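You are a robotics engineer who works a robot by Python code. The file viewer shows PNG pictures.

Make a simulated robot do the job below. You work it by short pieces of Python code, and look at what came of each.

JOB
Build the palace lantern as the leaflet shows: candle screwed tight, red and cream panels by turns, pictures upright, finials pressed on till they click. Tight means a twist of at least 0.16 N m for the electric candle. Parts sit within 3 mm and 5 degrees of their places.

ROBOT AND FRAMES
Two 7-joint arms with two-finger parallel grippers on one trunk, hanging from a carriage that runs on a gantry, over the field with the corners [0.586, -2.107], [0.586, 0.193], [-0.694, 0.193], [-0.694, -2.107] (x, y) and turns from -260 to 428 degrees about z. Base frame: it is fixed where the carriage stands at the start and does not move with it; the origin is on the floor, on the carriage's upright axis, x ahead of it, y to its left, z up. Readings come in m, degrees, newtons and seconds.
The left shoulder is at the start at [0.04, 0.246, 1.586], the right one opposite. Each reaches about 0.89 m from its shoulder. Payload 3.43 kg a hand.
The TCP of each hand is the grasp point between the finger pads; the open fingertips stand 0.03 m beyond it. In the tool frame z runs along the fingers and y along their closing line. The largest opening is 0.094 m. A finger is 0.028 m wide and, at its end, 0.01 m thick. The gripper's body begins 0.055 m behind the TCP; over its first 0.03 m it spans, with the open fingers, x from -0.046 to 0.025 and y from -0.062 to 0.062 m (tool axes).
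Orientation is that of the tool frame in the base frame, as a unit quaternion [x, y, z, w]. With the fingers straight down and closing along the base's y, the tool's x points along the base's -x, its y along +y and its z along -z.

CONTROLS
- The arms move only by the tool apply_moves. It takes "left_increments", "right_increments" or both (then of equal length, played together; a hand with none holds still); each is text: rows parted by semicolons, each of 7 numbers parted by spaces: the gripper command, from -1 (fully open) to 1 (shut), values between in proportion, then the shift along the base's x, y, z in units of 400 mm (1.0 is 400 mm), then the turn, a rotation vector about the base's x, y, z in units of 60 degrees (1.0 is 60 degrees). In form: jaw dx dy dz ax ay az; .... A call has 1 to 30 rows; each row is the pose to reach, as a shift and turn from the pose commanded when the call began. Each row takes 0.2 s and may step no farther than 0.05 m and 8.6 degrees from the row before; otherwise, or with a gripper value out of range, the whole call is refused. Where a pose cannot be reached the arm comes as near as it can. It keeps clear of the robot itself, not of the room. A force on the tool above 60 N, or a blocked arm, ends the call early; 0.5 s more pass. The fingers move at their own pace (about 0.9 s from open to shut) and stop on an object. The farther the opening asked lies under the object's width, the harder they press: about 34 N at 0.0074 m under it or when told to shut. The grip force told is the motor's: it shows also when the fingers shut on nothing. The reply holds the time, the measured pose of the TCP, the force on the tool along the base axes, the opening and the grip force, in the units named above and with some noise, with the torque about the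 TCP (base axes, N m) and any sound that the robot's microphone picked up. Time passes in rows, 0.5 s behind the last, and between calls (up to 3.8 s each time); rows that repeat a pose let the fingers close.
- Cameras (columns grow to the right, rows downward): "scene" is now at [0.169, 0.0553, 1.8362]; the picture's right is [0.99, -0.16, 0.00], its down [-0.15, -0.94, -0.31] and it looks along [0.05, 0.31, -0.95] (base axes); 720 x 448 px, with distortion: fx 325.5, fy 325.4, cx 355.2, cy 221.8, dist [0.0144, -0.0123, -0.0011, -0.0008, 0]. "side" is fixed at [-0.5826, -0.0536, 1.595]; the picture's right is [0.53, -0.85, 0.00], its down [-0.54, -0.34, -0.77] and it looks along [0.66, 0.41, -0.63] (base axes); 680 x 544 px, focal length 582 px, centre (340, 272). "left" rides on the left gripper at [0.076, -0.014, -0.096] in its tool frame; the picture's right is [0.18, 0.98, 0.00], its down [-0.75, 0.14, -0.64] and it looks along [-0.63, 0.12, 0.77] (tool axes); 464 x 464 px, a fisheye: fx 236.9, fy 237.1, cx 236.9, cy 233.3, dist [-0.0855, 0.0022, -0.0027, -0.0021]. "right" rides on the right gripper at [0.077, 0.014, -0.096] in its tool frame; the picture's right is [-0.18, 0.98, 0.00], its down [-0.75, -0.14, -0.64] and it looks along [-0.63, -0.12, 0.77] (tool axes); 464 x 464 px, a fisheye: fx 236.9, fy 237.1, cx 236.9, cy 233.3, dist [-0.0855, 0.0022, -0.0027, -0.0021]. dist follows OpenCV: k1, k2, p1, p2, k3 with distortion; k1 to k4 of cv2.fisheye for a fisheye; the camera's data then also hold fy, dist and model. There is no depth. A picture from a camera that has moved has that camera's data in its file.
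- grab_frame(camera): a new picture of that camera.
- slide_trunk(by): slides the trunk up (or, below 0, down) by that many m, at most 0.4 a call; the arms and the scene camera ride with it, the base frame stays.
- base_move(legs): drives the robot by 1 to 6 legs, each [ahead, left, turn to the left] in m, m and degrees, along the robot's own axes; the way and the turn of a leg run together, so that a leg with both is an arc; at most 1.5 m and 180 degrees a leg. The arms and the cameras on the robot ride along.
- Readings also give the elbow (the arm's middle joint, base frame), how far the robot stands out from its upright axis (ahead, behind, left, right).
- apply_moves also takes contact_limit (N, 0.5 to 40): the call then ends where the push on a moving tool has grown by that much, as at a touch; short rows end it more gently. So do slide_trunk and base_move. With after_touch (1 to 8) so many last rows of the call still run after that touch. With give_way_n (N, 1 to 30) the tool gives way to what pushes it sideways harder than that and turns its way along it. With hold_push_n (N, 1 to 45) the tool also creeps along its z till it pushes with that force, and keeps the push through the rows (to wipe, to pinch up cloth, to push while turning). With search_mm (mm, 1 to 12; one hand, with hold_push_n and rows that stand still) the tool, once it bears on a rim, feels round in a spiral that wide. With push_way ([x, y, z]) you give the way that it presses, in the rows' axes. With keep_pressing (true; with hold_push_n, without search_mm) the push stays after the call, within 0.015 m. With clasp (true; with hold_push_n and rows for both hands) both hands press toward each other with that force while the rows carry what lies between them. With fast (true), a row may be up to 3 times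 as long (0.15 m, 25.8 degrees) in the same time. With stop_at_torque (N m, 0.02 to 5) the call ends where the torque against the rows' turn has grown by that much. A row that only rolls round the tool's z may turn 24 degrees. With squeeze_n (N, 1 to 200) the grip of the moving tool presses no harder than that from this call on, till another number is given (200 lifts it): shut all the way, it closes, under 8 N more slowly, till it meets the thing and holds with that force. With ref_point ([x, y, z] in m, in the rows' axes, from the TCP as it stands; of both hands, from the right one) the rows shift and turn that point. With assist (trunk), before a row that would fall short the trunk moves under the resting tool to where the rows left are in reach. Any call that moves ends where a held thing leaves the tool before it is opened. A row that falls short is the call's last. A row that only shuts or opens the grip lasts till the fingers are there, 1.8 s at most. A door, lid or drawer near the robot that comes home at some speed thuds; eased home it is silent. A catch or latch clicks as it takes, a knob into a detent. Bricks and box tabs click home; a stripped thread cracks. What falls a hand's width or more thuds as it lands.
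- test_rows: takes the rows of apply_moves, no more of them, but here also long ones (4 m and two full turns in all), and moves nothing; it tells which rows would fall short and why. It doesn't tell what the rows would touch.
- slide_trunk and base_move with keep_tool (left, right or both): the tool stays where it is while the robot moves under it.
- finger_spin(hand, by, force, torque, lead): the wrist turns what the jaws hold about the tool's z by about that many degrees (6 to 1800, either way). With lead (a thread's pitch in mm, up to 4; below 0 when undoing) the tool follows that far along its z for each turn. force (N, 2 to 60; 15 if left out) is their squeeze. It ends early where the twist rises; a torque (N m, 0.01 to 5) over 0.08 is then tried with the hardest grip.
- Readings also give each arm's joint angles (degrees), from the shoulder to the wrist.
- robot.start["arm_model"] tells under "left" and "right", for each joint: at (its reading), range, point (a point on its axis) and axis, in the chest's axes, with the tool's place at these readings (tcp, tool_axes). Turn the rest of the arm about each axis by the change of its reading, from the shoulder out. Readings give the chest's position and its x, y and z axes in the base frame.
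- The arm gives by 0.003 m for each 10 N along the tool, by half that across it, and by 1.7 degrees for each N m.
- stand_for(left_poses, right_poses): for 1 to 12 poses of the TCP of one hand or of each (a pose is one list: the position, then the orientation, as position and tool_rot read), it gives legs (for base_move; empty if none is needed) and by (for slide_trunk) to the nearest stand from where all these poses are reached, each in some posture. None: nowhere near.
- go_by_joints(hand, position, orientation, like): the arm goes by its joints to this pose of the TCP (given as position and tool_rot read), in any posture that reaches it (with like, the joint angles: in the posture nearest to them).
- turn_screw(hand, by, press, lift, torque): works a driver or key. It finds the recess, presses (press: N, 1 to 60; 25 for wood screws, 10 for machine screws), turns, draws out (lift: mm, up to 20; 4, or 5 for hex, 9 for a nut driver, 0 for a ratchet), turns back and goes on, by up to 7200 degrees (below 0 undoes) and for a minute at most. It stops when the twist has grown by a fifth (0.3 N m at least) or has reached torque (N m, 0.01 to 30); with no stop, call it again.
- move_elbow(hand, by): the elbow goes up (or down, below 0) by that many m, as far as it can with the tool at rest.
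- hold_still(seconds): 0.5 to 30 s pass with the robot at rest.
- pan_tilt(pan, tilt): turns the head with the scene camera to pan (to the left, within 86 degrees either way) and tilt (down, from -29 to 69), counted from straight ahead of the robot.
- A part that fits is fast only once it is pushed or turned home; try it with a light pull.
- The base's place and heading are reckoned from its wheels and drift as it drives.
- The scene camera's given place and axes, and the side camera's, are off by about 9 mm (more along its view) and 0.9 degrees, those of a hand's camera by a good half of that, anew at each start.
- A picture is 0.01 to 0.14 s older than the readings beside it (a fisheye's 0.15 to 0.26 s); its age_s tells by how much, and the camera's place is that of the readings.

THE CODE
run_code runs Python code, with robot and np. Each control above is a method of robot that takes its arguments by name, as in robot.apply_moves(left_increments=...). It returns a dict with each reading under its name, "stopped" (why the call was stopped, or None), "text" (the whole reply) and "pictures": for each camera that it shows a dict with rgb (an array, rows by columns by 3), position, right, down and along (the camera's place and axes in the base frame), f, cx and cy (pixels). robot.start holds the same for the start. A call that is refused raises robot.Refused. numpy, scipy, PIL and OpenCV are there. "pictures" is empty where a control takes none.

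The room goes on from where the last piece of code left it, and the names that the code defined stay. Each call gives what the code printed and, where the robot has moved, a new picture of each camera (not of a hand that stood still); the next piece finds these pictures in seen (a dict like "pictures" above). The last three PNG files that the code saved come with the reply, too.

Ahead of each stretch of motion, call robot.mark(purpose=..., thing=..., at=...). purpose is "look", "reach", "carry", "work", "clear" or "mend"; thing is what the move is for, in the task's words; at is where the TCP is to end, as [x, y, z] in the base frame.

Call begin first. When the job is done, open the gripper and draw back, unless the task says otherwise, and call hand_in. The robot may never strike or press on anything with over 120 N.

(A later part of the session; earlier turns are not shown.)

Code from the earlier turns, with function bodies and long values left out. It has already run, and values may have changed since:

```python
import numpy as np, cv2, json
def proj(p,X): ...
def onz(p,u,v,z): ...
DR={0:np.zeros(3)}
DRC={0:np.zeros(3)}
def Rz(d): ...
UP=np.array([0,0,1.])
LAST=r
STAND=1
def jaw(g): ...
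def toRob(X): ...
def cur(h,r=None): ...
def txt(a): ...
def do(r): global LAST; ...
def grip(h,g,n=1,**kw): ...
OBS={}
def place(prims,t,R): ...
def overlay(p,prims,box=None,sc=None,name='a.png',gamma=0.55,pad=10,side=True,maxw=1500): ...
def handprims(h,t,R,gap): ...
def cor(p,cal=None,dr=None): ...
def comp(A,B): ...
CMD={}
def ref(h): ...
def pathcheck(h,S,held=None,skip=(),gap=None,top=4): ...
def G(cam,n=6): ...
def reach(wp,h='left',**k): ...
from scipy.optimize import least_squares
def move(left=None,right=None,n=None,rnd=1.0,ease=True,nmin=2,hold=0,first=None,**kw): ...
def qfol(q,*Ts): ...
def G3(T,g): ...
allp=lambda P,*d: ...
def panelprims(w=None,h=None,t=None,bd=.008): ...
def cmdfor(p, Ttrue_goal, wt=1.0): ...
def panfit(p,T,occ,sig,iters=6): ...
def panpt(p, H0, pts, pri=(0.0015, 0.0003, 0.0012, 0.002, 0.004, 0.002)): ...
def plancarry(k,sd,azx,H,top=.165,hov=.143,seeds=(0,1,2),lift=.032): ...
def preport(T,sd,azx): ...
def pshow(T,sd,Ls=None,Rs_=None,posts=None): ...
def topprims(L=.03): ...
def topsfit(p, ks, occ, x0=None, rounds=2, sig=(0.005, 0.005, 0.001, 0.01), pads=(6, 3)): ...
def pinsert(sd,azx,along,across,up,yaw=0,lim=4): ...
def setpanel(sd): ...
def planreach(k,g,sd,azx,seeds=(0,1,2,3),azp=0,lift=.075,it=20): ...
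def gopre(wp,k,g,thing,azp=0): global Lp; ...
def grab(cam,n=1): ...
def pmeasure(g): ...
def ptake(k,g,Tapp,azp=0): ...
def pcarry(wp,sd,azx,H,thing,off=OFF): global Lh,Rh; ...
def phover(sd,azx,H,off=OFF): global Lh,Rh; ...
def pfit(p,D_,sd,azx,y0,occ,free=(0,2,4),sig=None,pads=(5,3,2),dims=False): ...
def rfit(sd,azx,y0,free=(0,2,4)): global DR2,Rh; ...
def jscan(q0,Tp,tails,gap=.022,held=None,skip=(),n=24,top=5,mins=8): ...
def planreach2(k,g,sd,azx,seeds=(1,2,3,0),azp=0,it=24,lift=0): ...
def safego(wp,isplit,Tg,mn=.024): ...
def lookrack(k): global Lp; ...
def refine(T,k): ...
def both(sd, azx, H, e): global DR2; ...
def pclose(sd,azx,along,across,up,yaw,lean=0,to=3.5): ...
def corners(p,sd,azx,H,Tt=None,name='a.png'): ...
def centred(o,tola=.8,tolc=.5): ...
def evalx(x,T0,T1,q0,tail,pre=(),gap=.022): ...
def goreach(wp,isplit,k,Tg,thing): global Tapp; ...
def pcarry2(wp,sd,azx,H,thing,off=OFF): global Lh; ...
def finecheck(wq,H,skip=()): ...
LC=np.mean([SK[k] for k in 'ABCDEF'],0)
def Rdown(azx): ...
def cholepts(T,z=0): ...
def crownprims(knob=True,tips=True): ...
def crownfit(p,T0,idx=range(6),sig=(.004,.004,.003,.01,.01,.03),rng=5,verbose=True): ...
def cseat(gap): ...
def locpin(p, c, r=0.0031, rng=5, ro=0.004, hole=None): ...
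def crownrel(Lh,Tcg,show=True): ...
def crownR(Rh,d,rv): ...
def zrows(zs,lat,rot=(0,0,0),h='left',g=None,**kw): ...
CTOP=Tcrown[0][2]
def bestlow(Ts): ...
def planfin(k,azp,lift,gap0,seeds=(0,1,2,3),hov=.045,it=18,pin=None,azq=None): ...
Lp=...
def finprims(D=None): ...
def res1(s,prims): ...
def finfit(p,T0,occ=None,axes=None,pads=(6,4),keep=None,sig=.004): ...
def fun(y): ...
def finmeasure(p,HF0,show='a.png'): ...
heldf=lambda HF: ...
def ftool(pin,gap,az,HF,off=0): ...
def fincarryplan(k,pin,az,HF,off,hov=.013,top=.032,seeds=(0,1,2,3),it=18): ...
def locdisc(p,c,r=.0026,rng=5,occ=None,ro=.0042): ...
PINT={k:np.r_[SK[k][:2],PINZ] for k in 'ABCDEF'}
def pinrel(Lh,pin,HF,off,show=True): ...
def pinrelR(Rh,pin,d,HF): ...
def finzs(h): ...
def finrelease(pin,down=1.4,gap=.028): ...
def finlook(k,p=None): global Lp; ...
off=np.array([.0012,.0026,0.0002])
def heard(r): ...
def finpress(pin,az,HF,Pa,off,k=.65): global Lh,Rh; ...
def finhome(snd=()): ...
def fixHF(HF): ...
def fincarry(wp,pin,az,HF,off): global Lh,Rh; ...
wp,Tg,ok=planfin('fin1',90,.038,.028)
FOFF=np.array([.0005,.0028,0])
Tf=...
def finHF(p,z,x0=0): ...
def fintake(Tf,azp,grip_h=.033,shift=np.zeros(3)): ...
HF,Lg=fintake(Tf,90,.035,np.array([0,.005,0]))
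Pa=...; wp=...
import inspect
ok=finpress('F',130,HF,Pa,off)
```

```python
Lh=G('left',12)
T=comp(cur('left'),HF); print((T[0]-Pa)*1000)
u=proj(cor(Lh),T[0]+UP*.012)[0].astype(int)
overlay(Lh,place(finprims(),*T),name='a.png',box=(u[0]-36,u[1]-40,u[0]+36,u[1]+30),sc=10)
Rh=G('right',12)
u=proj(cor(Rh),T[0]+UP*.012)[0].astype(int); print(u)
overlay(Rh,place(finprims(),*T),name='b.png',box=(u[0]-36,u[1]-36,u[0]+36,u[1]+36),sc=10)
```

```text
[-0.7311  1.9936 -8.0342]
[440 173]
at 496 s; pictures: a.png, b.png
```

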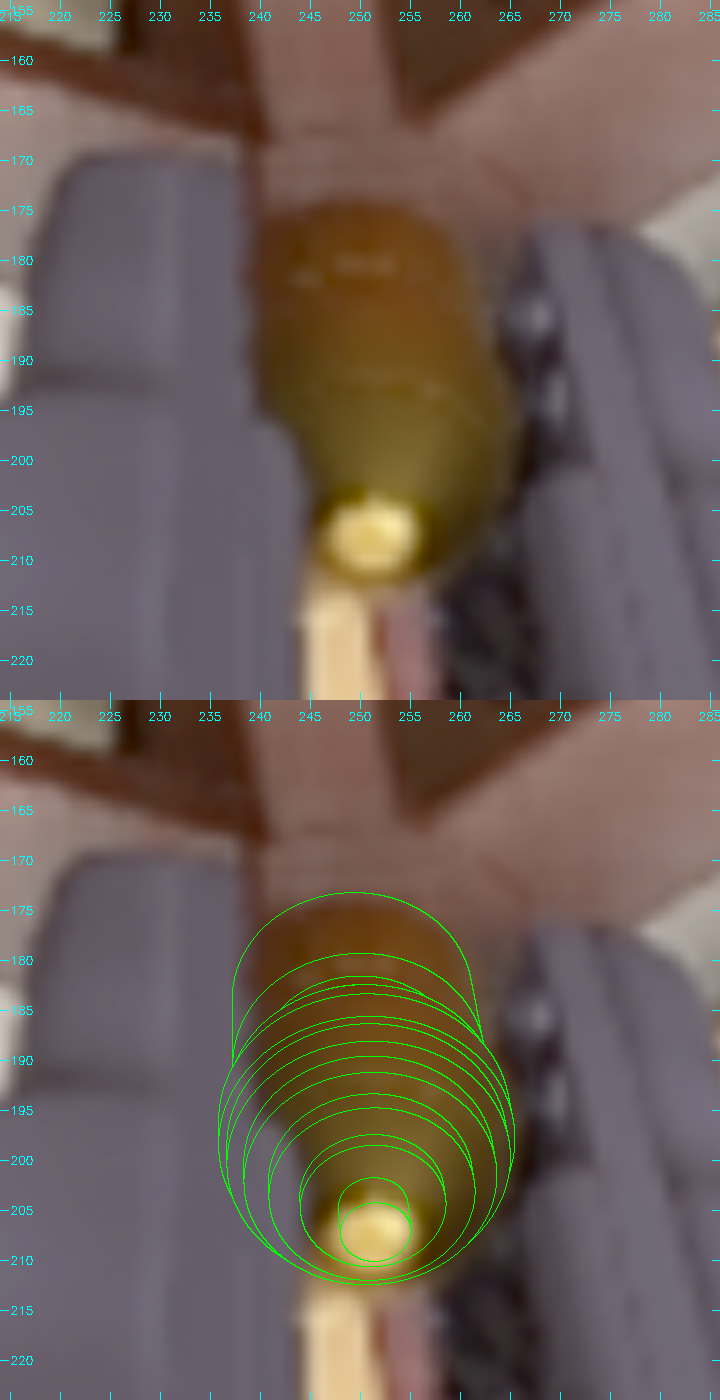

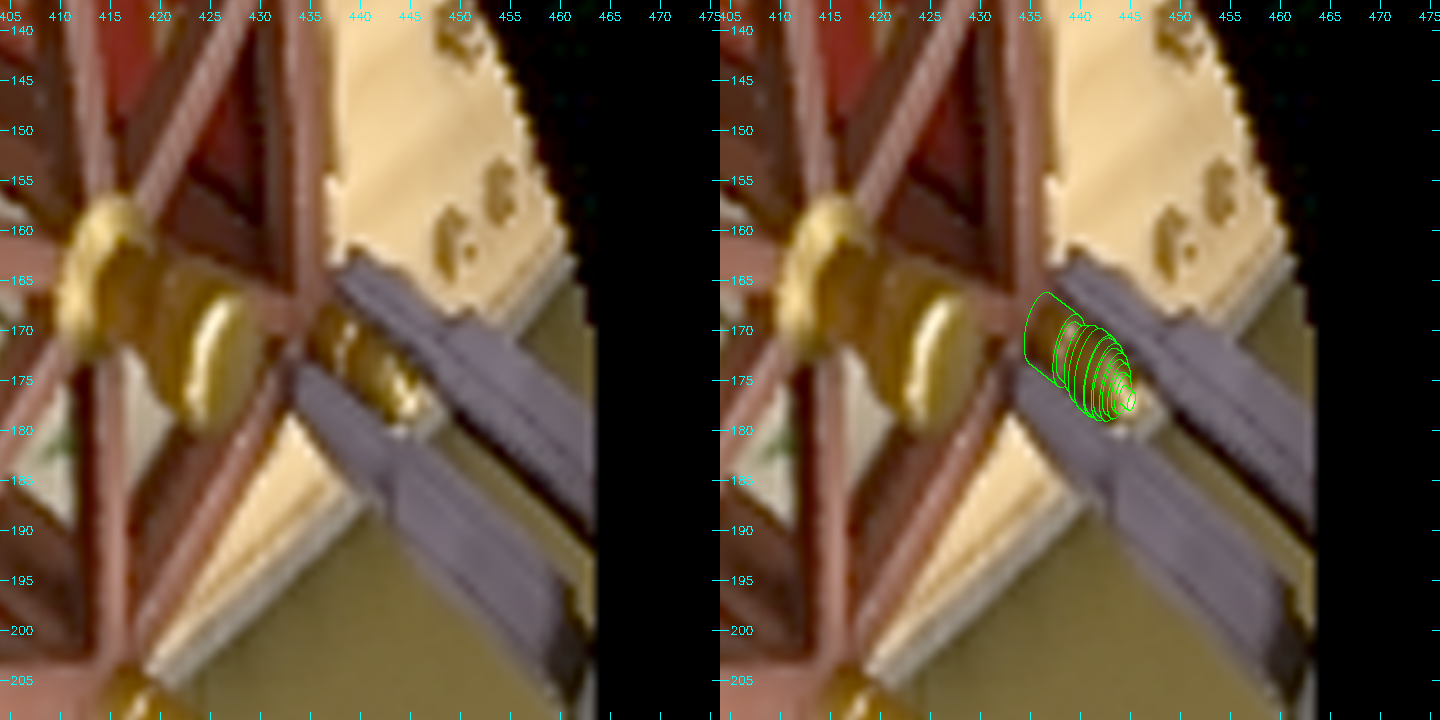

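```python
import types
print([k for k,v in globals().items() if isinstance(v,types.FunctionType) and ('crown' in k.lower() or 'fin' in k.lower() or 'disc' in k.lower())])
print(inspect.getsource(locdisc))
q=cor(Lh)
c=PINT['E']+off; o=locdisc(Lh,c,rng=4.5); print(o, (onz(q,*o[0],Pa[2])-PINT['E'])*1000, (Pa-PINT['F'])*1000)
print(cur('left')[0], ref('left')[0]); print(np.degrees(Rotation.from_matrix(cur('left')[1]@Rdown(130).T).as_rotvec()) if 'Rotation' in globals() else cur('left')[1])
print(LAST['text'])
```

```text
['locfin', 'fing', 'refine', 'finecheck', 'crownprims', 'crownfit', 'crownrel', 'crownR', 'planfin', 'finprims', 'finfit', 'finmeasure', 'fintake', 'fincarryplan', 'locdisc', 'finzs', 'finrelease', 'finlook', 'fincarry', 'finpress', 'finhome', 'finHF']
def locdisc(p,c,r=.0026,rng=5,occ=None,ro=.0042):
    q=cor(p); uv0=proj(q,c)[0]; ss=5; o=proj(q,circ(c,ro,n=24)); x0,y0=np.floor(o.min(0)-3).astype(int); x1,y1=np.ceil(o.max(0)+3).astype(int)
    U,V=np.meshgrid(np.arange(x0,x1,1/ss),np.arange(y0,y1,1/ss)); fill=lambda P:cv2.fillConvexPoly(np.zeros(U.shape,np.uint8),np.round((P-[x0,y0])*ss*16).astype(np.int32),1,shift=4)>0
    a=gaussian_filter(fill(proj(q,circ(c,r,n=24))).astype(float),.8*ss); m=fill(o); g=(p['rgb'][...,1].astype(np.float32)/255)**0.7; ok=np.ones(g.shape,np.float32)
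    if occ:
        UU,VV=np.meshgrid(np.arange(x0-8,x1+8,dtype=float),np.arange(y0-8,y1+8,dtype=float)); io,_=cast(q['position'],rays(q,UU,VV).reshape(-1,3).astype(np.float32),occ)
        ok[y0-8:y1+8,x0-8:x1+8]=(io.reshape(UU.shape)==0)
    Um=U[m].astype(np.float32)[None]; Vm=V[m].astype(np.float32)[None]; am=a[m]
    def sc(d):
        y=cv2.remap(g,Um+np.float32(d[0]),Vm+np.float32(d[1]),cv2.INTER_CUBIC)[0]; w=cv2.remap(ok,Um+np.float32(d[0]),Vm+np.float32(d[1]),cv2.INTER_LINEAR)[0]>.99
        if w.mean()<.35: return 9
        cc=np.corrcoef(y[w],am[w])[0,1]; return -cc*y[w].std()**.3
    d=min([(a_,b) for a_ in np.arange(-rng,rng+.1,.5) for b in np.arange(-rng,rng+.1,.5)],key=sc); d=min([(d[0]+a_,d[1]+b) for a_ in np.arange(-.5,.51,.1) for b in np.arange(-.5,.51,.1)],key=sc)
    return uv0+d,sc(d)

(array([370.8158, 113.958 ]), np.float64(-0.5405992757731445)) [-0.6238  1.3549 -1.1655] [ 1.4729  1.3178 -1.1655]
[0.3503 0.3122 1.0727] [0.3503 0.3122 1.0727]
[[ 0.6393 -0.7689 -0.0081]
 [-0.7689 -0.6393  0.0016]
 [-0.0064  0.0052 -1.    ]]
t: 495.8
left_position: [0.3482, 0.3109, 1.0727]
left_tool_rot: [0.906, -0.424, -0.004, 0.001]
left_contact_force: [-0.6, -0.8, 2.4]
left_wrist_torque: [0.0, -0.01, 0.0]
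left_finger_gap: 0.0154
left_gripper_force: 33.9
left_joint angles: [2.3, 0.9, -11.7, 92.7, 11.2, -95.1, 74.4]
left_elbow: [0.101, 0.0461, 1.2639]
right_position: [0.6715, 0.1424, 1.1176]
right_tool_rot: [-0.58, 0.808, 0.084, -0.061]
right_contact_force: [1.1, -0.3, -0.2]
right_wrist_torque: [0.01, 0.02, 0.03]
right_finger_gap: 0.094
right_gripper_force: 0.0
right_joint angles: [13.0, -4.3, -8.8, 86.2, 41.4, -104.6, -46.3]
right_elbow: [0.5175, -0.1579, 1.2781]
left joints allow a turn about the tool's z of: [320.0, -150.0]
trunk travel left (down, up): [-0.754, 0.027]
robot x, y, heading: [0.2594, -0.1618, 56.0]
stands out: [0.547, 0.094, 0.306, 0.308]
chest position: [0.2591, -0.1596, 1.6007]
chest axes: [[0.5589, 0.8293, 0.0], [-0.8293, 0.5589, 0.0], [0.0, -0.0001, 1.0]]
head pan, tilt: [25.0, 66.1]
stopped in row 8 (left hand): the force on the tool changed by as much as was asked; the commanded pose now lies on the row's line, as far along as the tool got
at 496 s; pictures: none, as the robot has not moved
```

```python
robot.mark(purpose='work',thing='finial',at=[float(v) for v in toRob(ftool('F',-.011,130,HF,off)[0])])
r1,m1=zrows([-.3,-1.0,-1.8,-2.6,-3.4,-4.2,-5.0,-5.8,-6.6,-7.4],(0.7,-1.7),contact_limit=14); snd=heard(r1); print(snd)
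print((comp(cur('left'),HF)[0]-Pa)*1000)
```

```text
t 498.5 stopped: stopped in row 10 (left hand): the force on the tool changed by as much as was asked; the commanded pose now lies on the row's line, as far along as the tool got
  left [0.3511, 0.3099, 1.0727] F [-1.2, 0.8, 2.7] T [0.0, 0.03, 0.04] gap 0.0154 grip 33.6 q [2.1, 0.9, -12.0, 92.9, 11.5, -95.0, 74.5]
  left joints allow a turn about the tool's z of: [320.0, -150.0] | chest position: [0.2591, -0.1595, 1.6006]
  moved mm [ 2.9 -1.   0. ]
[]
[ 2.26    1.022  -8.0309]
at 499 s; pictures: scene, side
```

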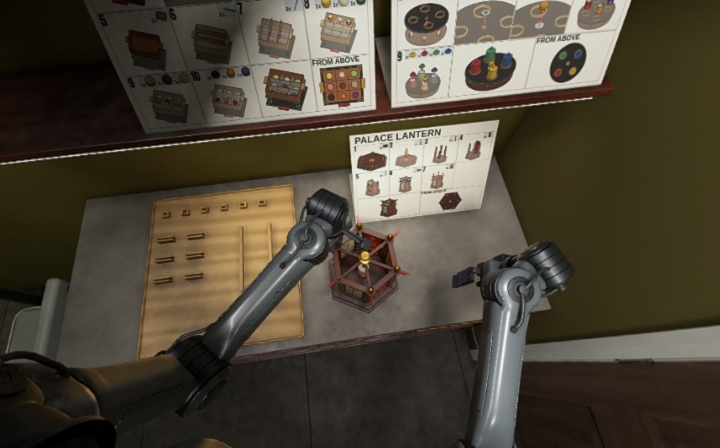

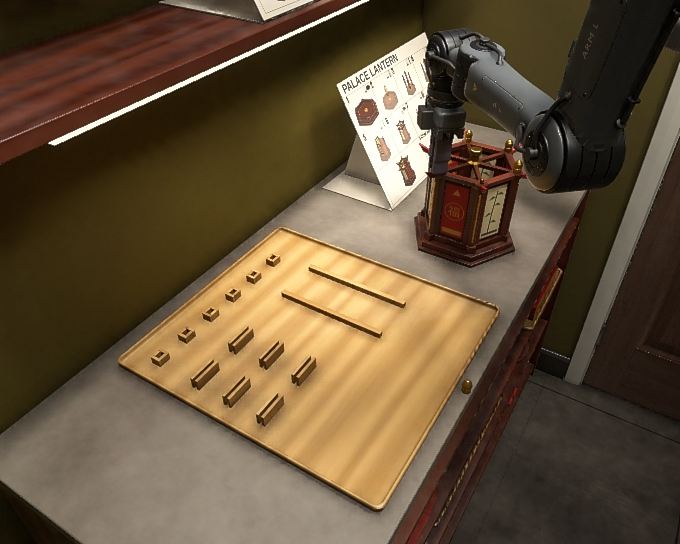

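```python
Lh=G('left',16); Rh=G('right',16); Sh=G('side',12)
from PIL import Image
def crop(p,box,sc,name,gam=.7):
    a=(np.clip(p['rgb'][box[1]:box[3],box[0]:box[2]].astype(float)/255,0,1)**gam*255).astype(np.uint8)
    Image.fromarray(a).resize((a.shape[1]*sc,a.shape[0]*sc),Image.BICUBIC).save(name)
crop(Lh,(190,140,320,270),8,'a.png'); crop(Rh,(400,145,464,215),14,'b.png'); crop(Sh,(405,130,475,200),14,'c.png')
```

```text
at 499 s; pictures: a.png, b.png, c.png
```

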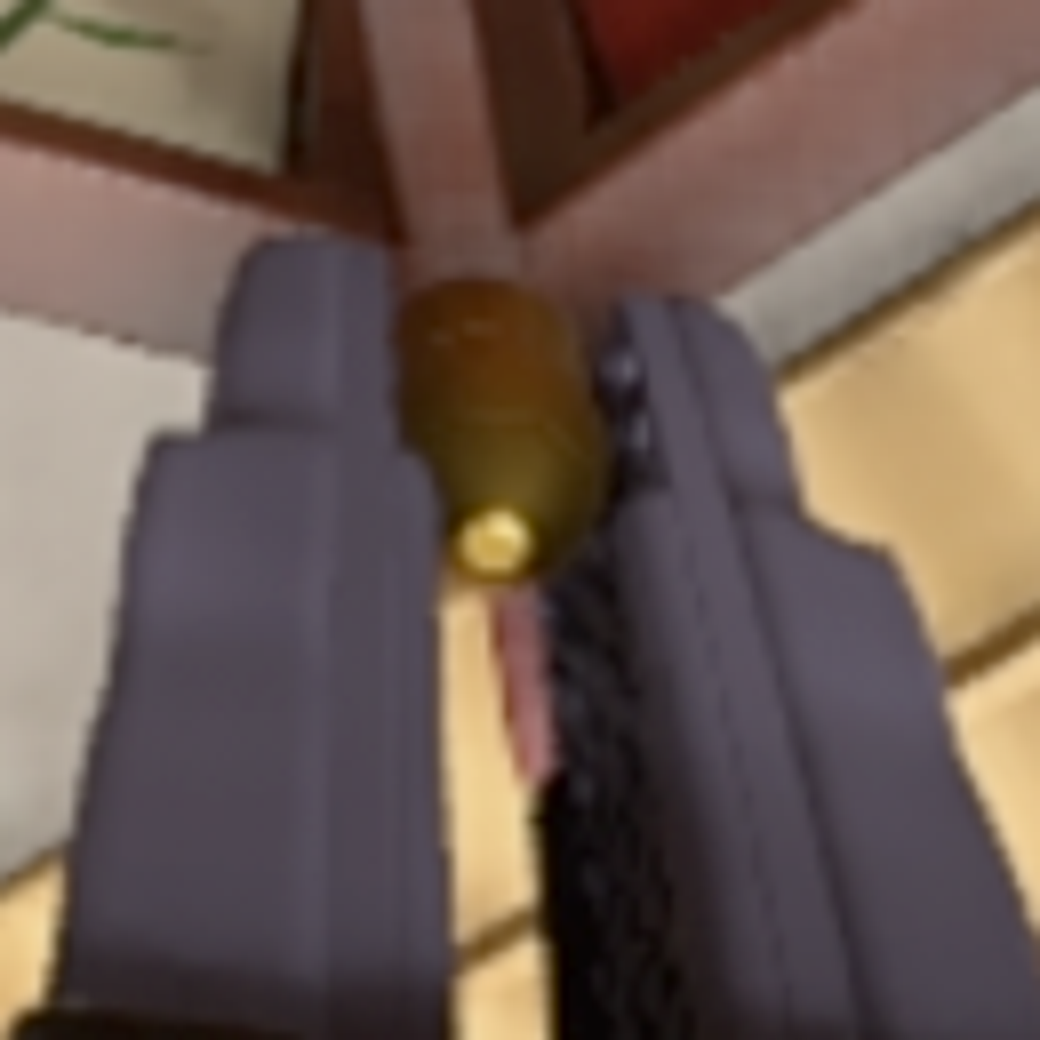

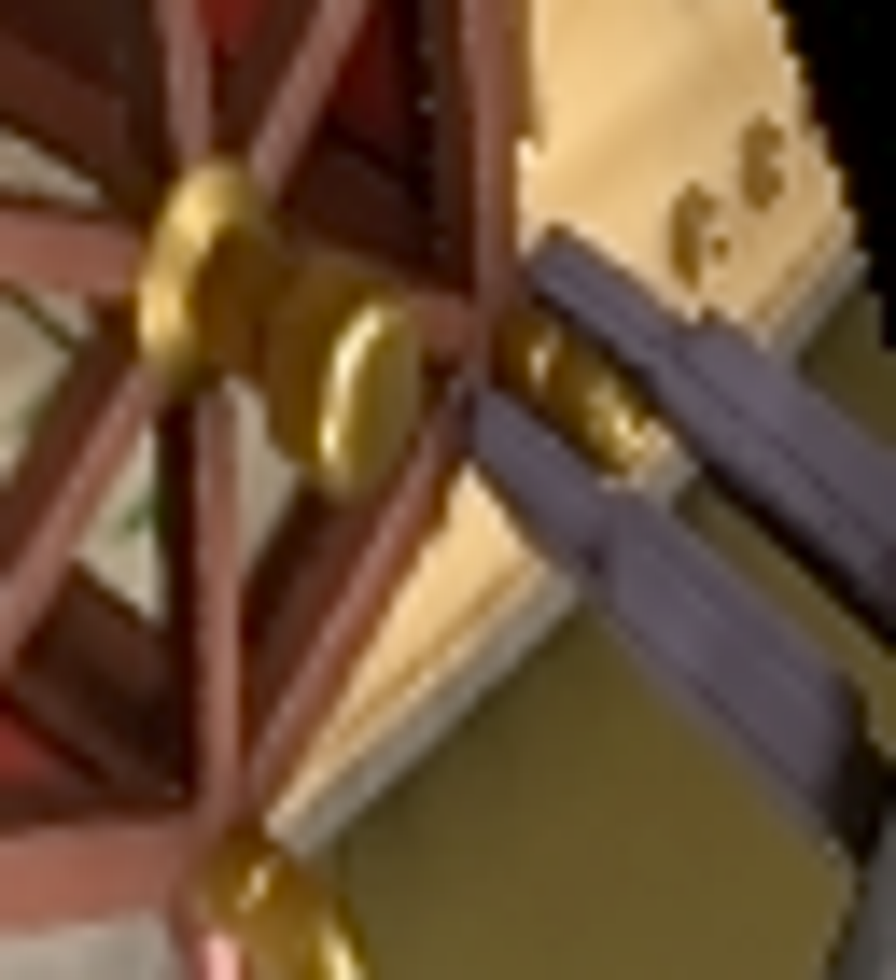

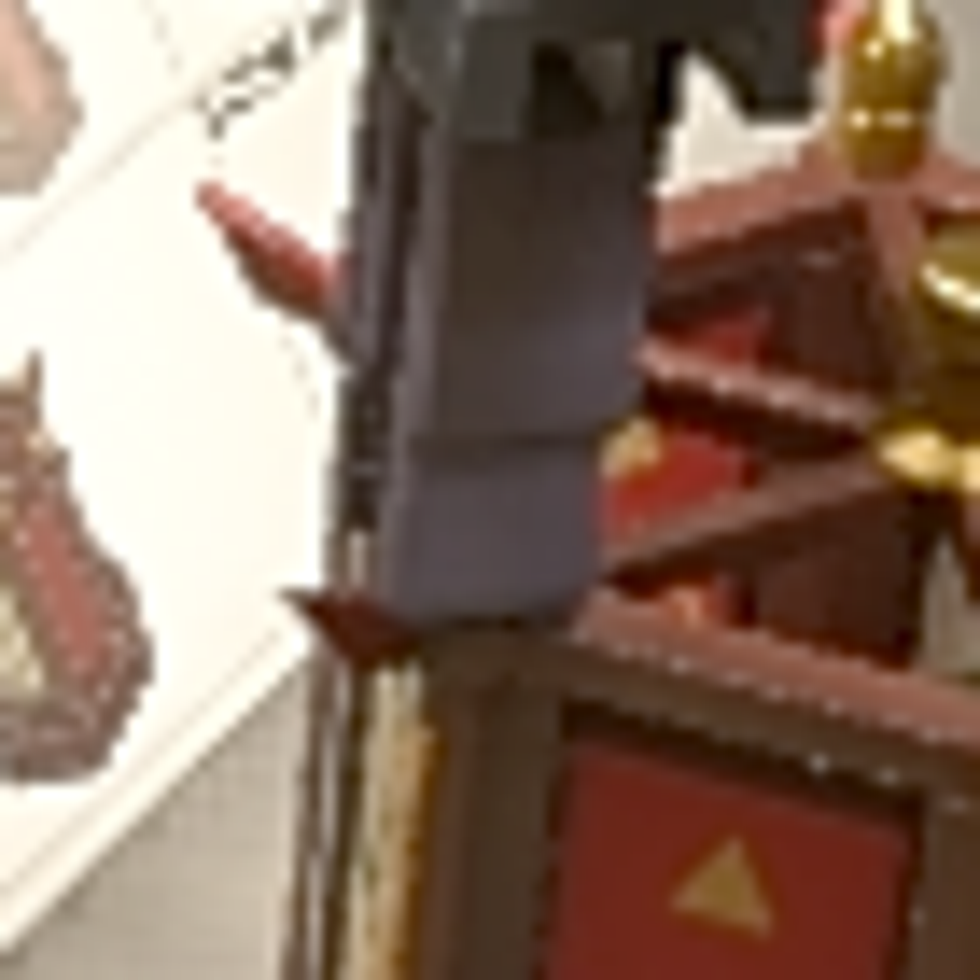

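```python
Image.fromarray(Rh['rgb']).resize((1160,1160),Image.BICUBIC).save('a.png')
Tt=cur('left'); hp=handprims('left',*Tt,.0154)[:4]
overlay(Lh,hp[0:1]+hp[2:3],name='b.png',box=(205,155,295,235),sc=8)
overlay(Sh,hp[0:1]+hp[2:3]+place(finprims(),*comp(Tt,HF))[:1],name='c.png',box=(415,145,460,190),sc=16)
```

```text
at 499 s; pictures: a.png, b.png, c.png
```

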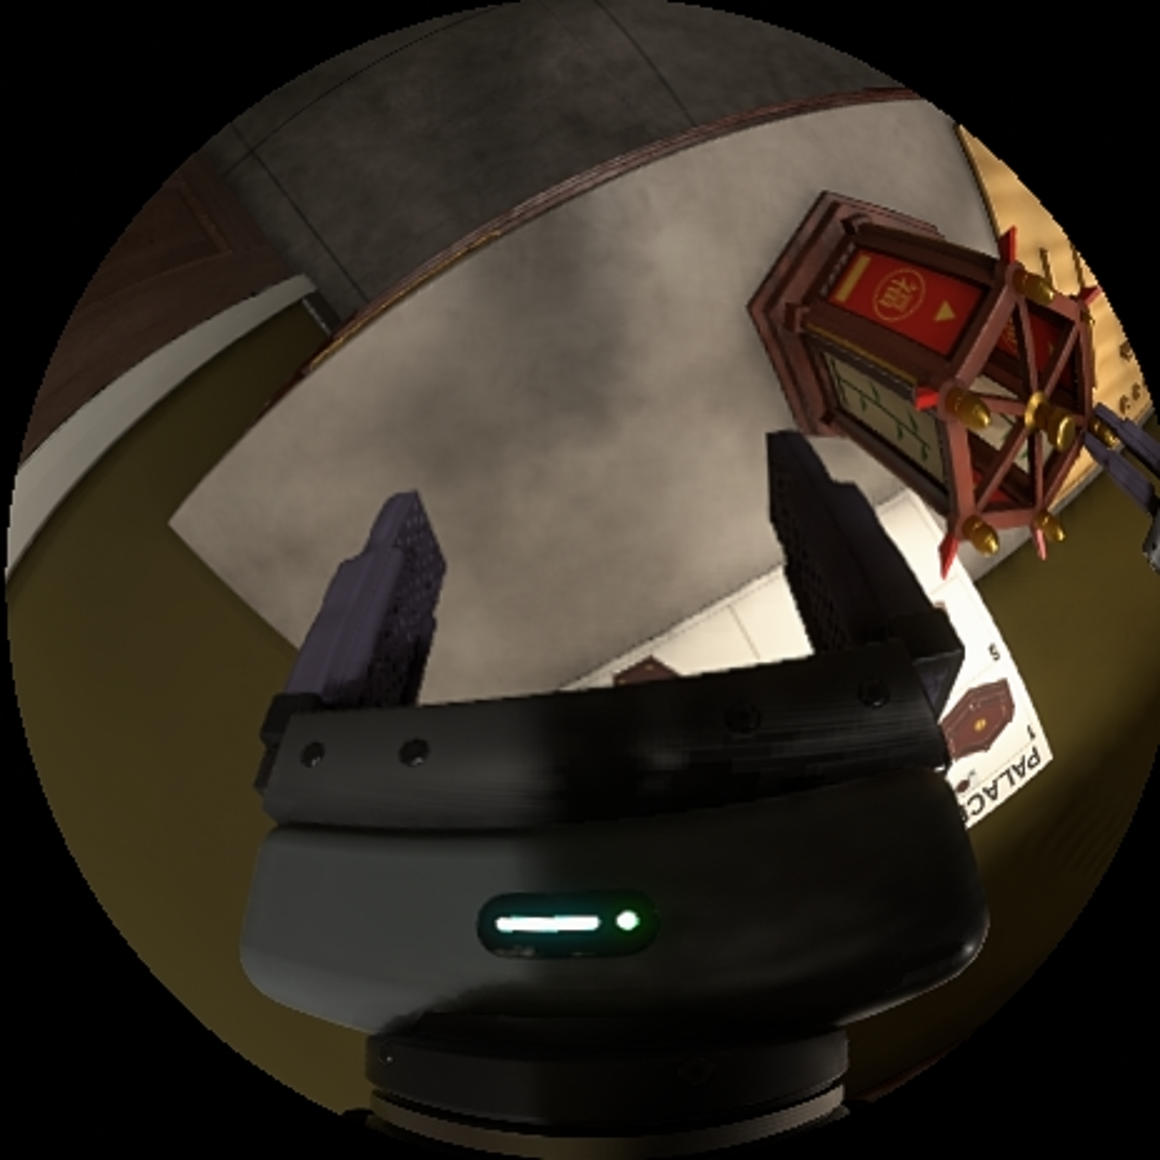

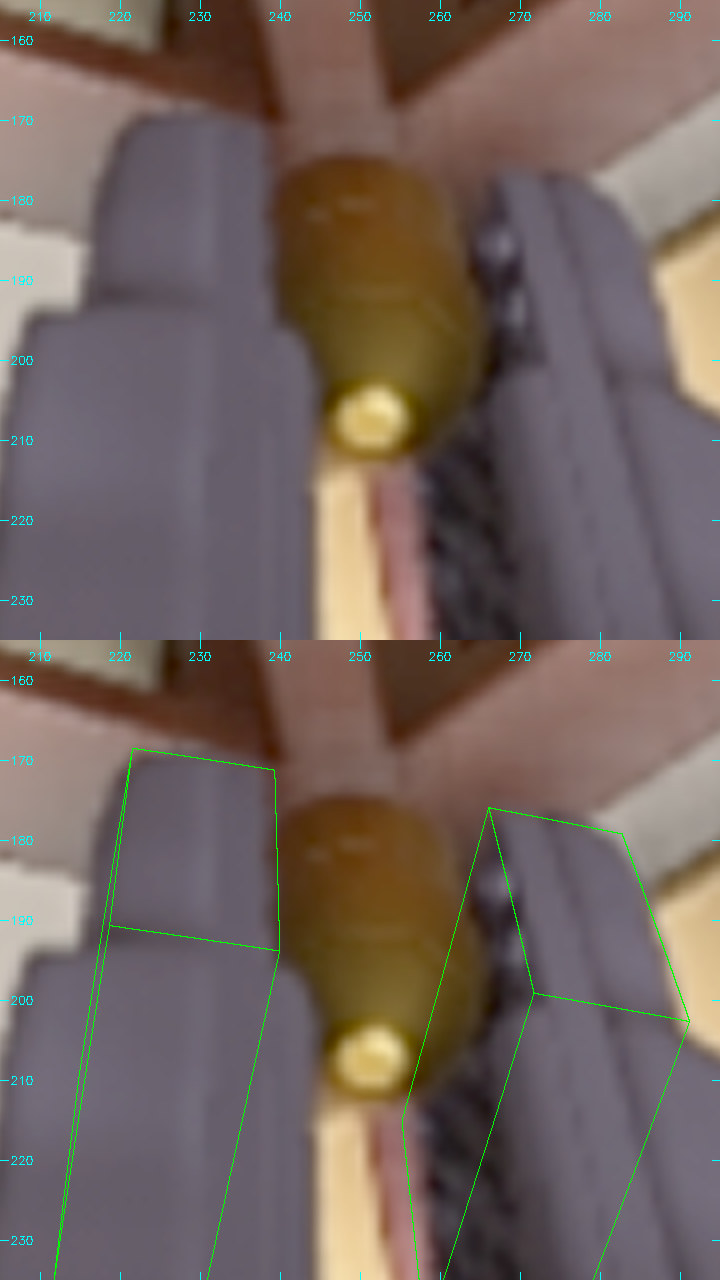

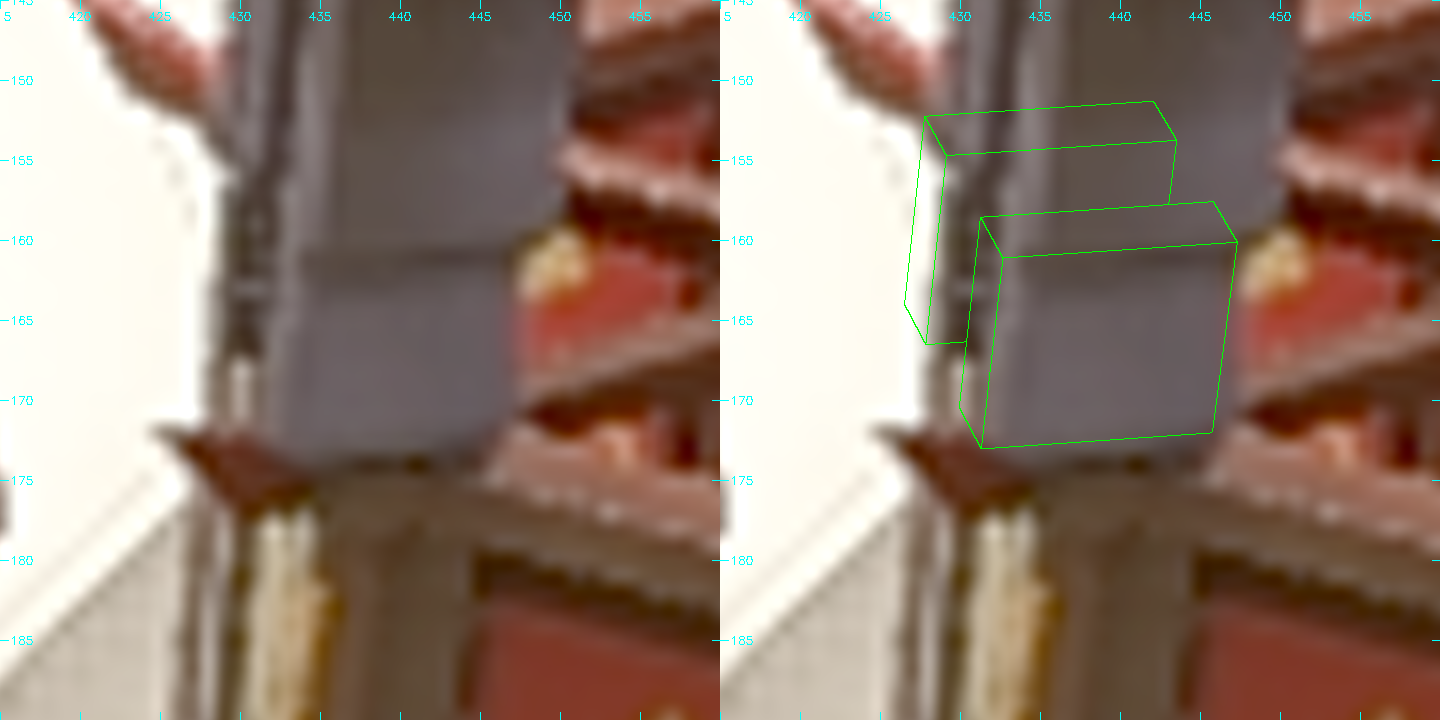

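```python
def radplane(p,pin,name,dz=0,r0=-.016,r1=.045,z0=-.016,z1=.03,sc=16000):
    q=cor(p); e=np.r_[(PINT[pin]-LC)[:2],0]; e/=np.linalg.norm(e); c=np.r_[PINT[pin][:2],CTOP+dz]
    r=np.arange(r0,r1,1/sc); z=np.arange(z1,z0,-1/sc); Rr,Z=np.meshgrid(r,z); X=c+Rr[...,None]*e+Z[...,None]*UP
    uv=proj(q,X.reshape(-1,3)).reshape(*Rr.shape,2).astype(np.float32)
    im=cv2.remap((255*(p['rgb']/255.)**.65).astype(np.uint8),uv[...,0],uv[...,1],cv2.INTER_CUBIC)
    for v in np.arange(-.015,.046,.005):
        x=int((v-r0)*sc); cv2.line(im,(x,0),(x,im.shape[0]),(0,255,255),1); cv2.putText(im,'%d'%round(v*1000),(x+2,12),0,.45,(0,255,255),1)
        y=int((z1-v)*sc); cv2.line(im,(0,y),(im.shape[1],y),(0,255,255),1); cv2.putText(im,'%d'%round(v*1000),(2,y-2),0,.45,(0,255,255),1)
    Image.fromarray(im).save(name)
radplane(Rh,'D','a.png'); radplane(Rh,'B','b.png'); radplane(Sh,'F','c.png')
Tt=cur('left'); e=np.r_[(PINT['F']-LC)[:2],0]; e/=np.linalg.norm(e); n=np.cross(UP,e); f=comp(Tt,HF)[0]
for s in (1,-1):
    for x in(-.014,.014):
        P=Tt[0]+Tt[1]@np.array([x,s*.0077,.03])-f; print(s,x,(np.array([P@e,P@n,P[2]])*1000).round(1))
```

```text
1 -0.014 [19.9  0.5  5. ]
1 0.014 [-6.3 10.4  4.9]
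-1 -0.014 [ 14.5 -13.9   5. ]
-1 0.014 [-11.7  -4.    4.8]
at 499 s; pictures: a.png, b.png, c.png
```

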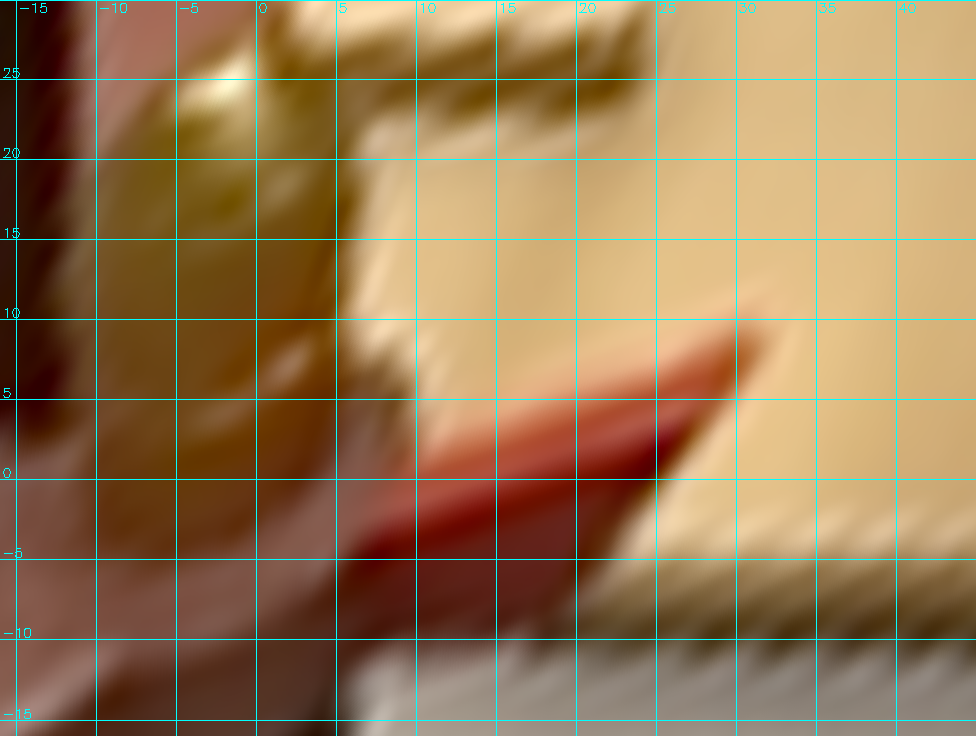

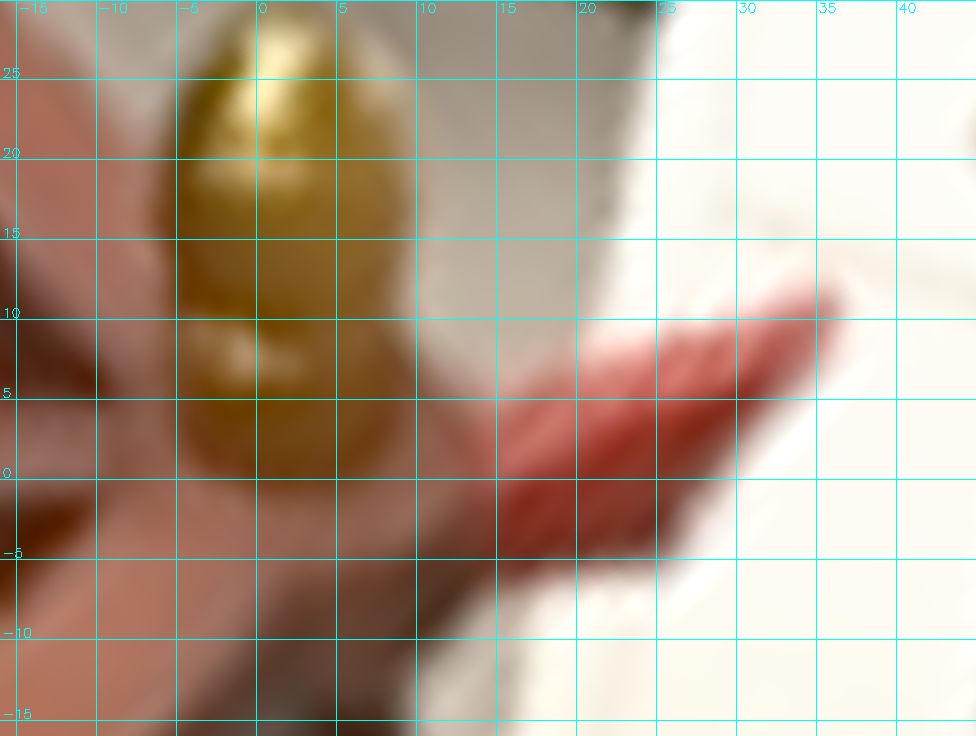

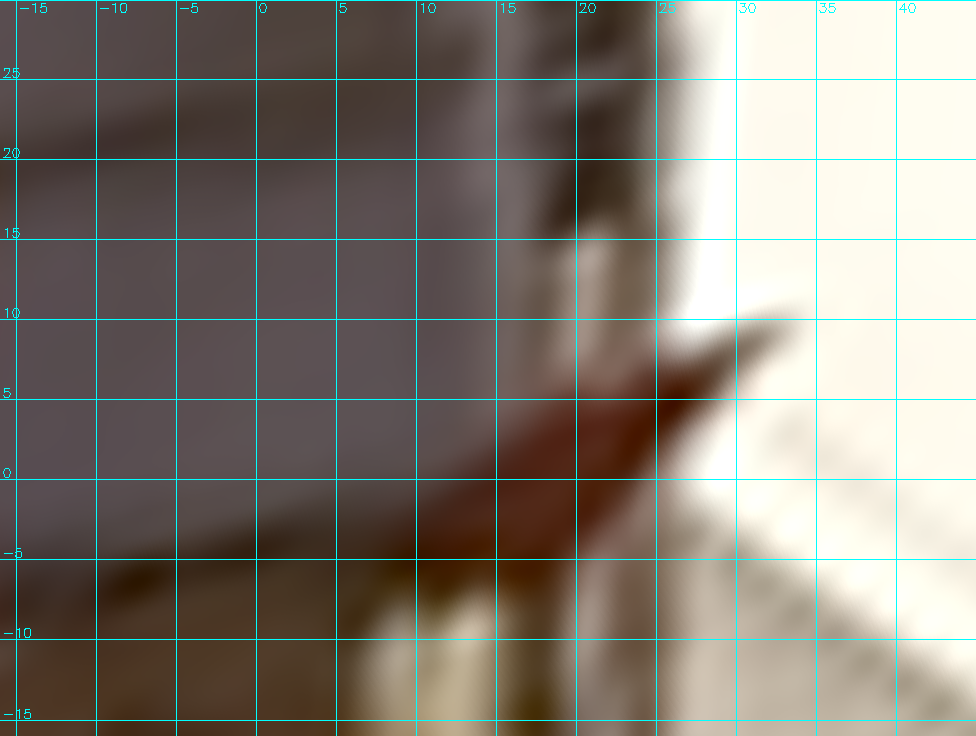

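```python
q=cor(Lh)
c=PINT['E']+off; o=locdisc(Lh,c,rng=4.5); print(o, (onz(q,*o[0],Pa[2])-PINT['E'])*1000)
Tt=cur('left'); f=comp(Tt,HF)[0]
R2=Rdown(149); t2=np.r_[Pa[:2],f[2]+.001]-R2@HF[0]
for s in (1,-1):
    for x in(-.014,.014):
        P=t2+R2@np.array([x,s*.0077,.03])-np.r_[Pa[:2],CTOP]; print(s,x,(np.array([P@e,P@n,P[2]])*1000).round(1))
print(t2-Tt[0])
S,nn,ok,t=reach([(t2,R2,0.0)]); print(nn,ok,t[:200]); pathcheck('left',S,heldf(HF),gap=.016,top=8)
```

```text
(array([369.2769, 116.9664]), np.float64(-0.5510411782798997)) [ 1.2536  2.4393 -1.1655]
1 -0.014 [18.7  7.1  7.7]
1 0.014 [-9.3  7.7  7.7]
-1 -0.014 [18.3 -8.3  7.7]
-1 0.014 [-9.7 -7.6  7.7]
[-0.0035 -0.002   0.001 ]
5 True every row is in reach
[(('held', 'pinF'), (-0.0008, 0)), (('tip', 'pinF'), (-0.0005, 0)), (('tip', 'crtip0'), (0.0005, 0)), (('held', 'crown0'), (0.002, 0)), (('held', 'spoke0'), (0.002, 0)), (('held', 'crown5'), (0.002, 0)), (('tip', 'crown5'), (0.0068, 0)), (('tip', 'crown0'), (0.0069, 0))]
at 499 s; pictures: scene, side
```

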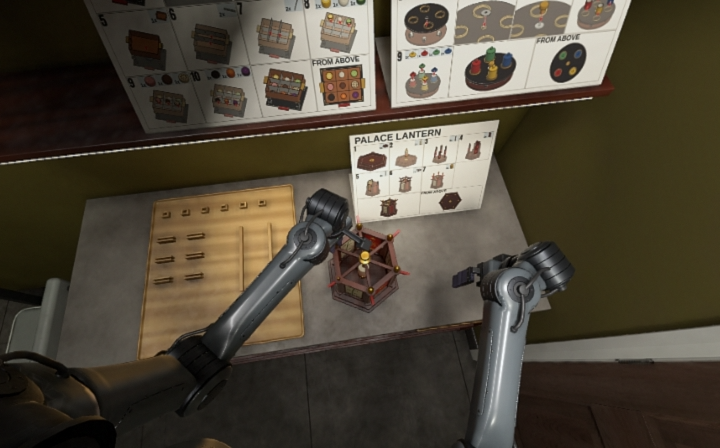

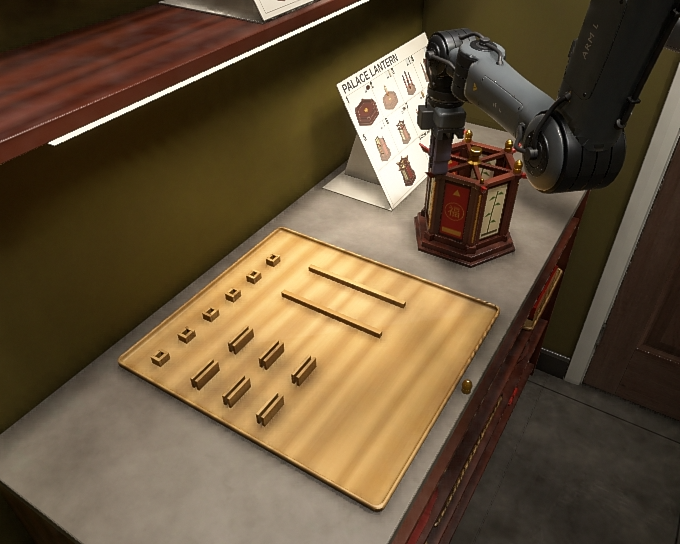

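```python
from scipy.spatial.transform import Rotation as Rot_
Tt=cur('left'); rv=Rot_.from_matrix(Rdown(149)@Rdown(130).T).as_rotvec(); print(np.degrees(rv))
arm=Tt[1]@HF[0]; Zs=Rz(-np.degrees(DR[STAND][2])); rows=[]
prof=[(1.5,.2),(2.2,.52),(2.2,.84),(1.5,1),(.5,1),(-.3,1),(-1.1,1),(-1.9,1),(-2.7,1),(-3.5,1),(-4.3,1),(-5.1,1),(-5.9,1),(-6.7,1),(-7.4,1)]
for z,a in prof:
    Ra=Rot_.from_rotvec(rv*a).as_matrix(); dsh=arm-Ra@arm+np.array([-.0011*a,-.0003*a,z/1000])
    rows.append(np.r_[jaw(0.0),Zs@dsh/.4,Zs@np.degrees(rv*a)/60])
robot.mark(purpose='mend',thing='finial',at=[float(v) for v in toRob(ftool('F',-.011,149,HF,off)[0])])
r=robot.apply_moves(left_increments=txt(np.array(rows)),contact_limit=9); do(r); CMD.pop('left',None); snd=heard(r); print(snd)
print((comp(cur('left'),HF)[0]-Pa)*1000)
```

```text
[ 0.  0. 19.]
t 501.3 stopped: stopped in row 11 (left hand): the force on the tool changed by as much as was asked; the commanded pose now lies on the row's line, as far along as the tool got
  left [0.3478, 0.3081, 1.0723] F [0.6, 0.8, 0.2] T [0.02, -0.05, 0.0] gap 0.0154 grip 34.2 q [2.0, 1.2, -13.8, 93.0, 20.4, -94.7, 86.2]
  left joints allow a turn about the tool's z of: [330.0, -130.0] | chest position: [0.2591, -0.1595, 1.6006] | heard: snap
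['heard: snap']
[ 0.1999  0.3595 -8.4129]
at 501 s; pictures: scene, left, side
```

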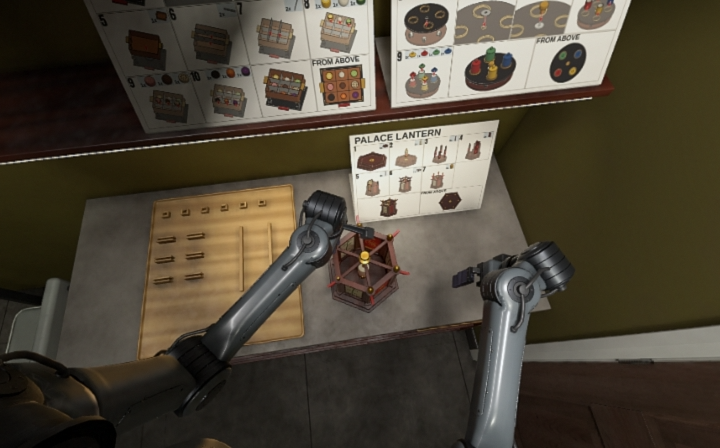

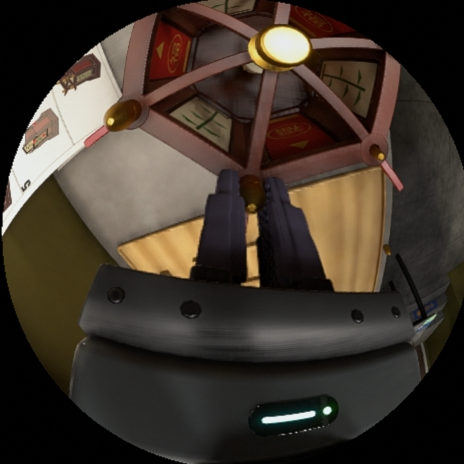

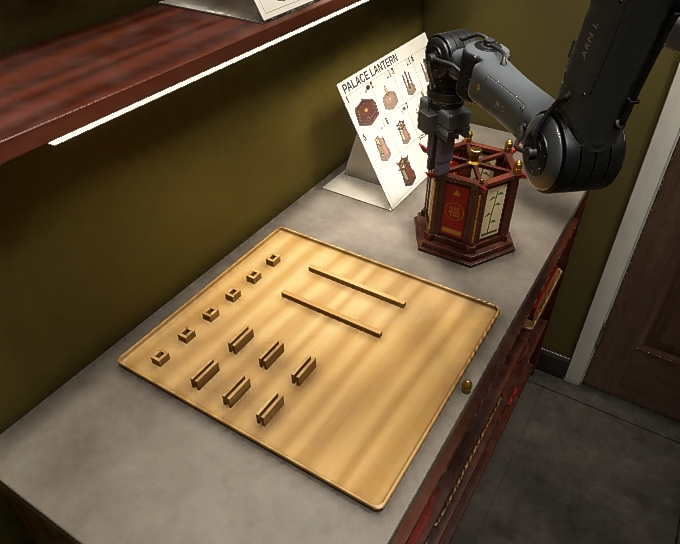

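```python
robot.mark(purpose='work',thing='finial',at=[float(v) for v in toRob(cur('left')[0]+UP*.001)])
r2,m2=zrows([.6,1.2,1.4,1.4,1.4,1.4],(0,0),contact_limit=3.5); print(r2.get('left_mean force',r2['left_contact_force']), heard(r2))
```

```text
t 502.6 stopped: None
  left [0.3467, 0.3069, 1.0729] F [0.8, 0.8, -2.5] T [0.05, -0.05, -0.01] gap 0.0154 grip 34.0 q [1.8, 1.3, -13.7, 93.4, 20.4, -95.0, 86.1]
  left joints allow a turn about the tool's z of: [330.0, -130.0] | chest position: [0.2591, -0.1597, 1.6007]
  moved mm [-1.1 -1.2  0.6]
[0.69, 0.61, -1.73] []
at 503 s; pictures: scene, side
```

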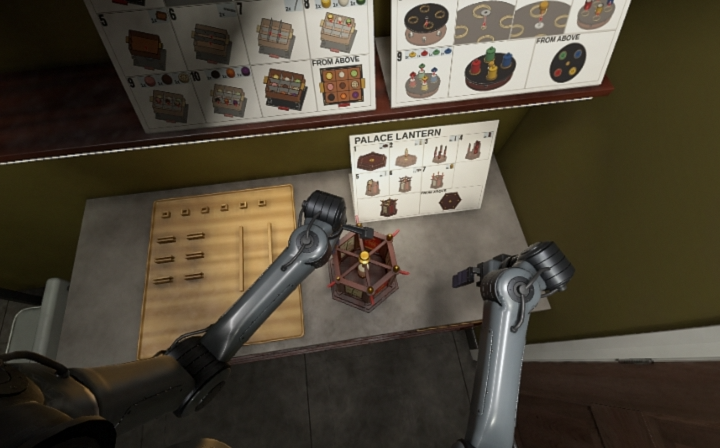

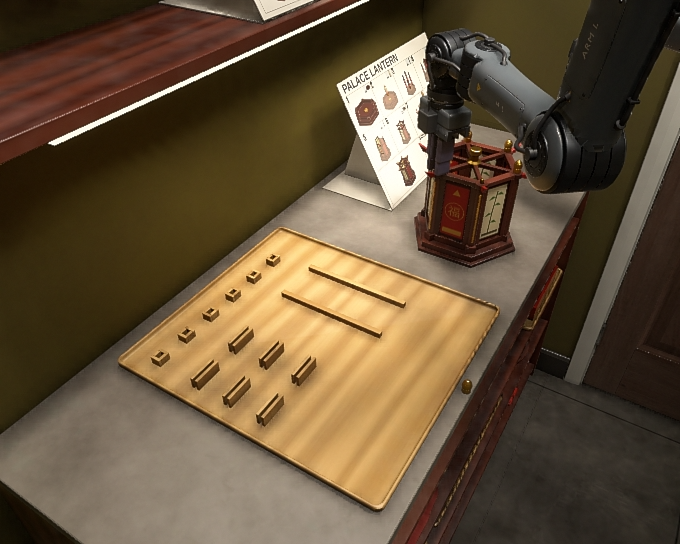

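```python
finrelease('F',down=1.2)
FOFF=np.array([0,.0024-.0045,0])
wp,Tg,ok=planfin('fin2',90,.038,.028); print(ok,Tg[0])
FOFF=np.array([0,.0024,0])
```

```text
t 503.5 stopped: None
  left [0.3477, 0.3073, 1.0728] F [-1.2, 0.0, -0.2] T [0.01, 0.0, 0.0] gap 0.0281 grip 0.1 q [2.0, 1.3, -13.9, 93.2, 20.7, -95.0, 86.5]
  left joints allow a turn about the tool's z of: [330.0, -130.0] | chest position: [0.2591, -0.1596, 1.6008]
len 0.43 turn 61 dj 76 hand +0.001 env 0.095 body 0.083 lim 14 j2 5 pen 0.00 qend [-44.   7.   9.  92. -17. -48.  46.]
14 True True every row is in reach every row is in reach
[(('tip', 'finF'), (0.0062, 0)), (('tip', 'crtip0'), (0.0207, 0)), (('tip', 'pinF'), (0.0235, 0)), (('tip', 'fin2'), (0.0274, 13)), (('finger', 'finF'), (0.0295, 0))]
[[0.35  0.309 1.101]
 [0.35  0.309 1.111]
 [0.33  0.282 1.114]
 [0.299 0.254 1.099]
 [0.261 0.225 1.072]
 [0.216 0.196 1.038]
 [0.169 0.168 1.002]
 [0.121 0.141 0.969]
 [0.074 0.116 0.946]
 [0.033 0.093 0.936]]
[[ -4.   7. -18. 107.  17. -99.  81.]
 [-19.  10. -15. 114.  11. -90.  69.]
 [-34.   9.  -7. 114.   4. -75.  57.]
 [-43.   6.   3. 108.  -9. -62.  50.]
 [-49.   6.  12. 103. -22. -53.  49.]]
[0.022 0.034 0.036 0.057 0.092 0.07  0.036 0.027]
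True [0.0326 0.0926 0.891 ]
at 504 s; pictures: scene, left, side
```

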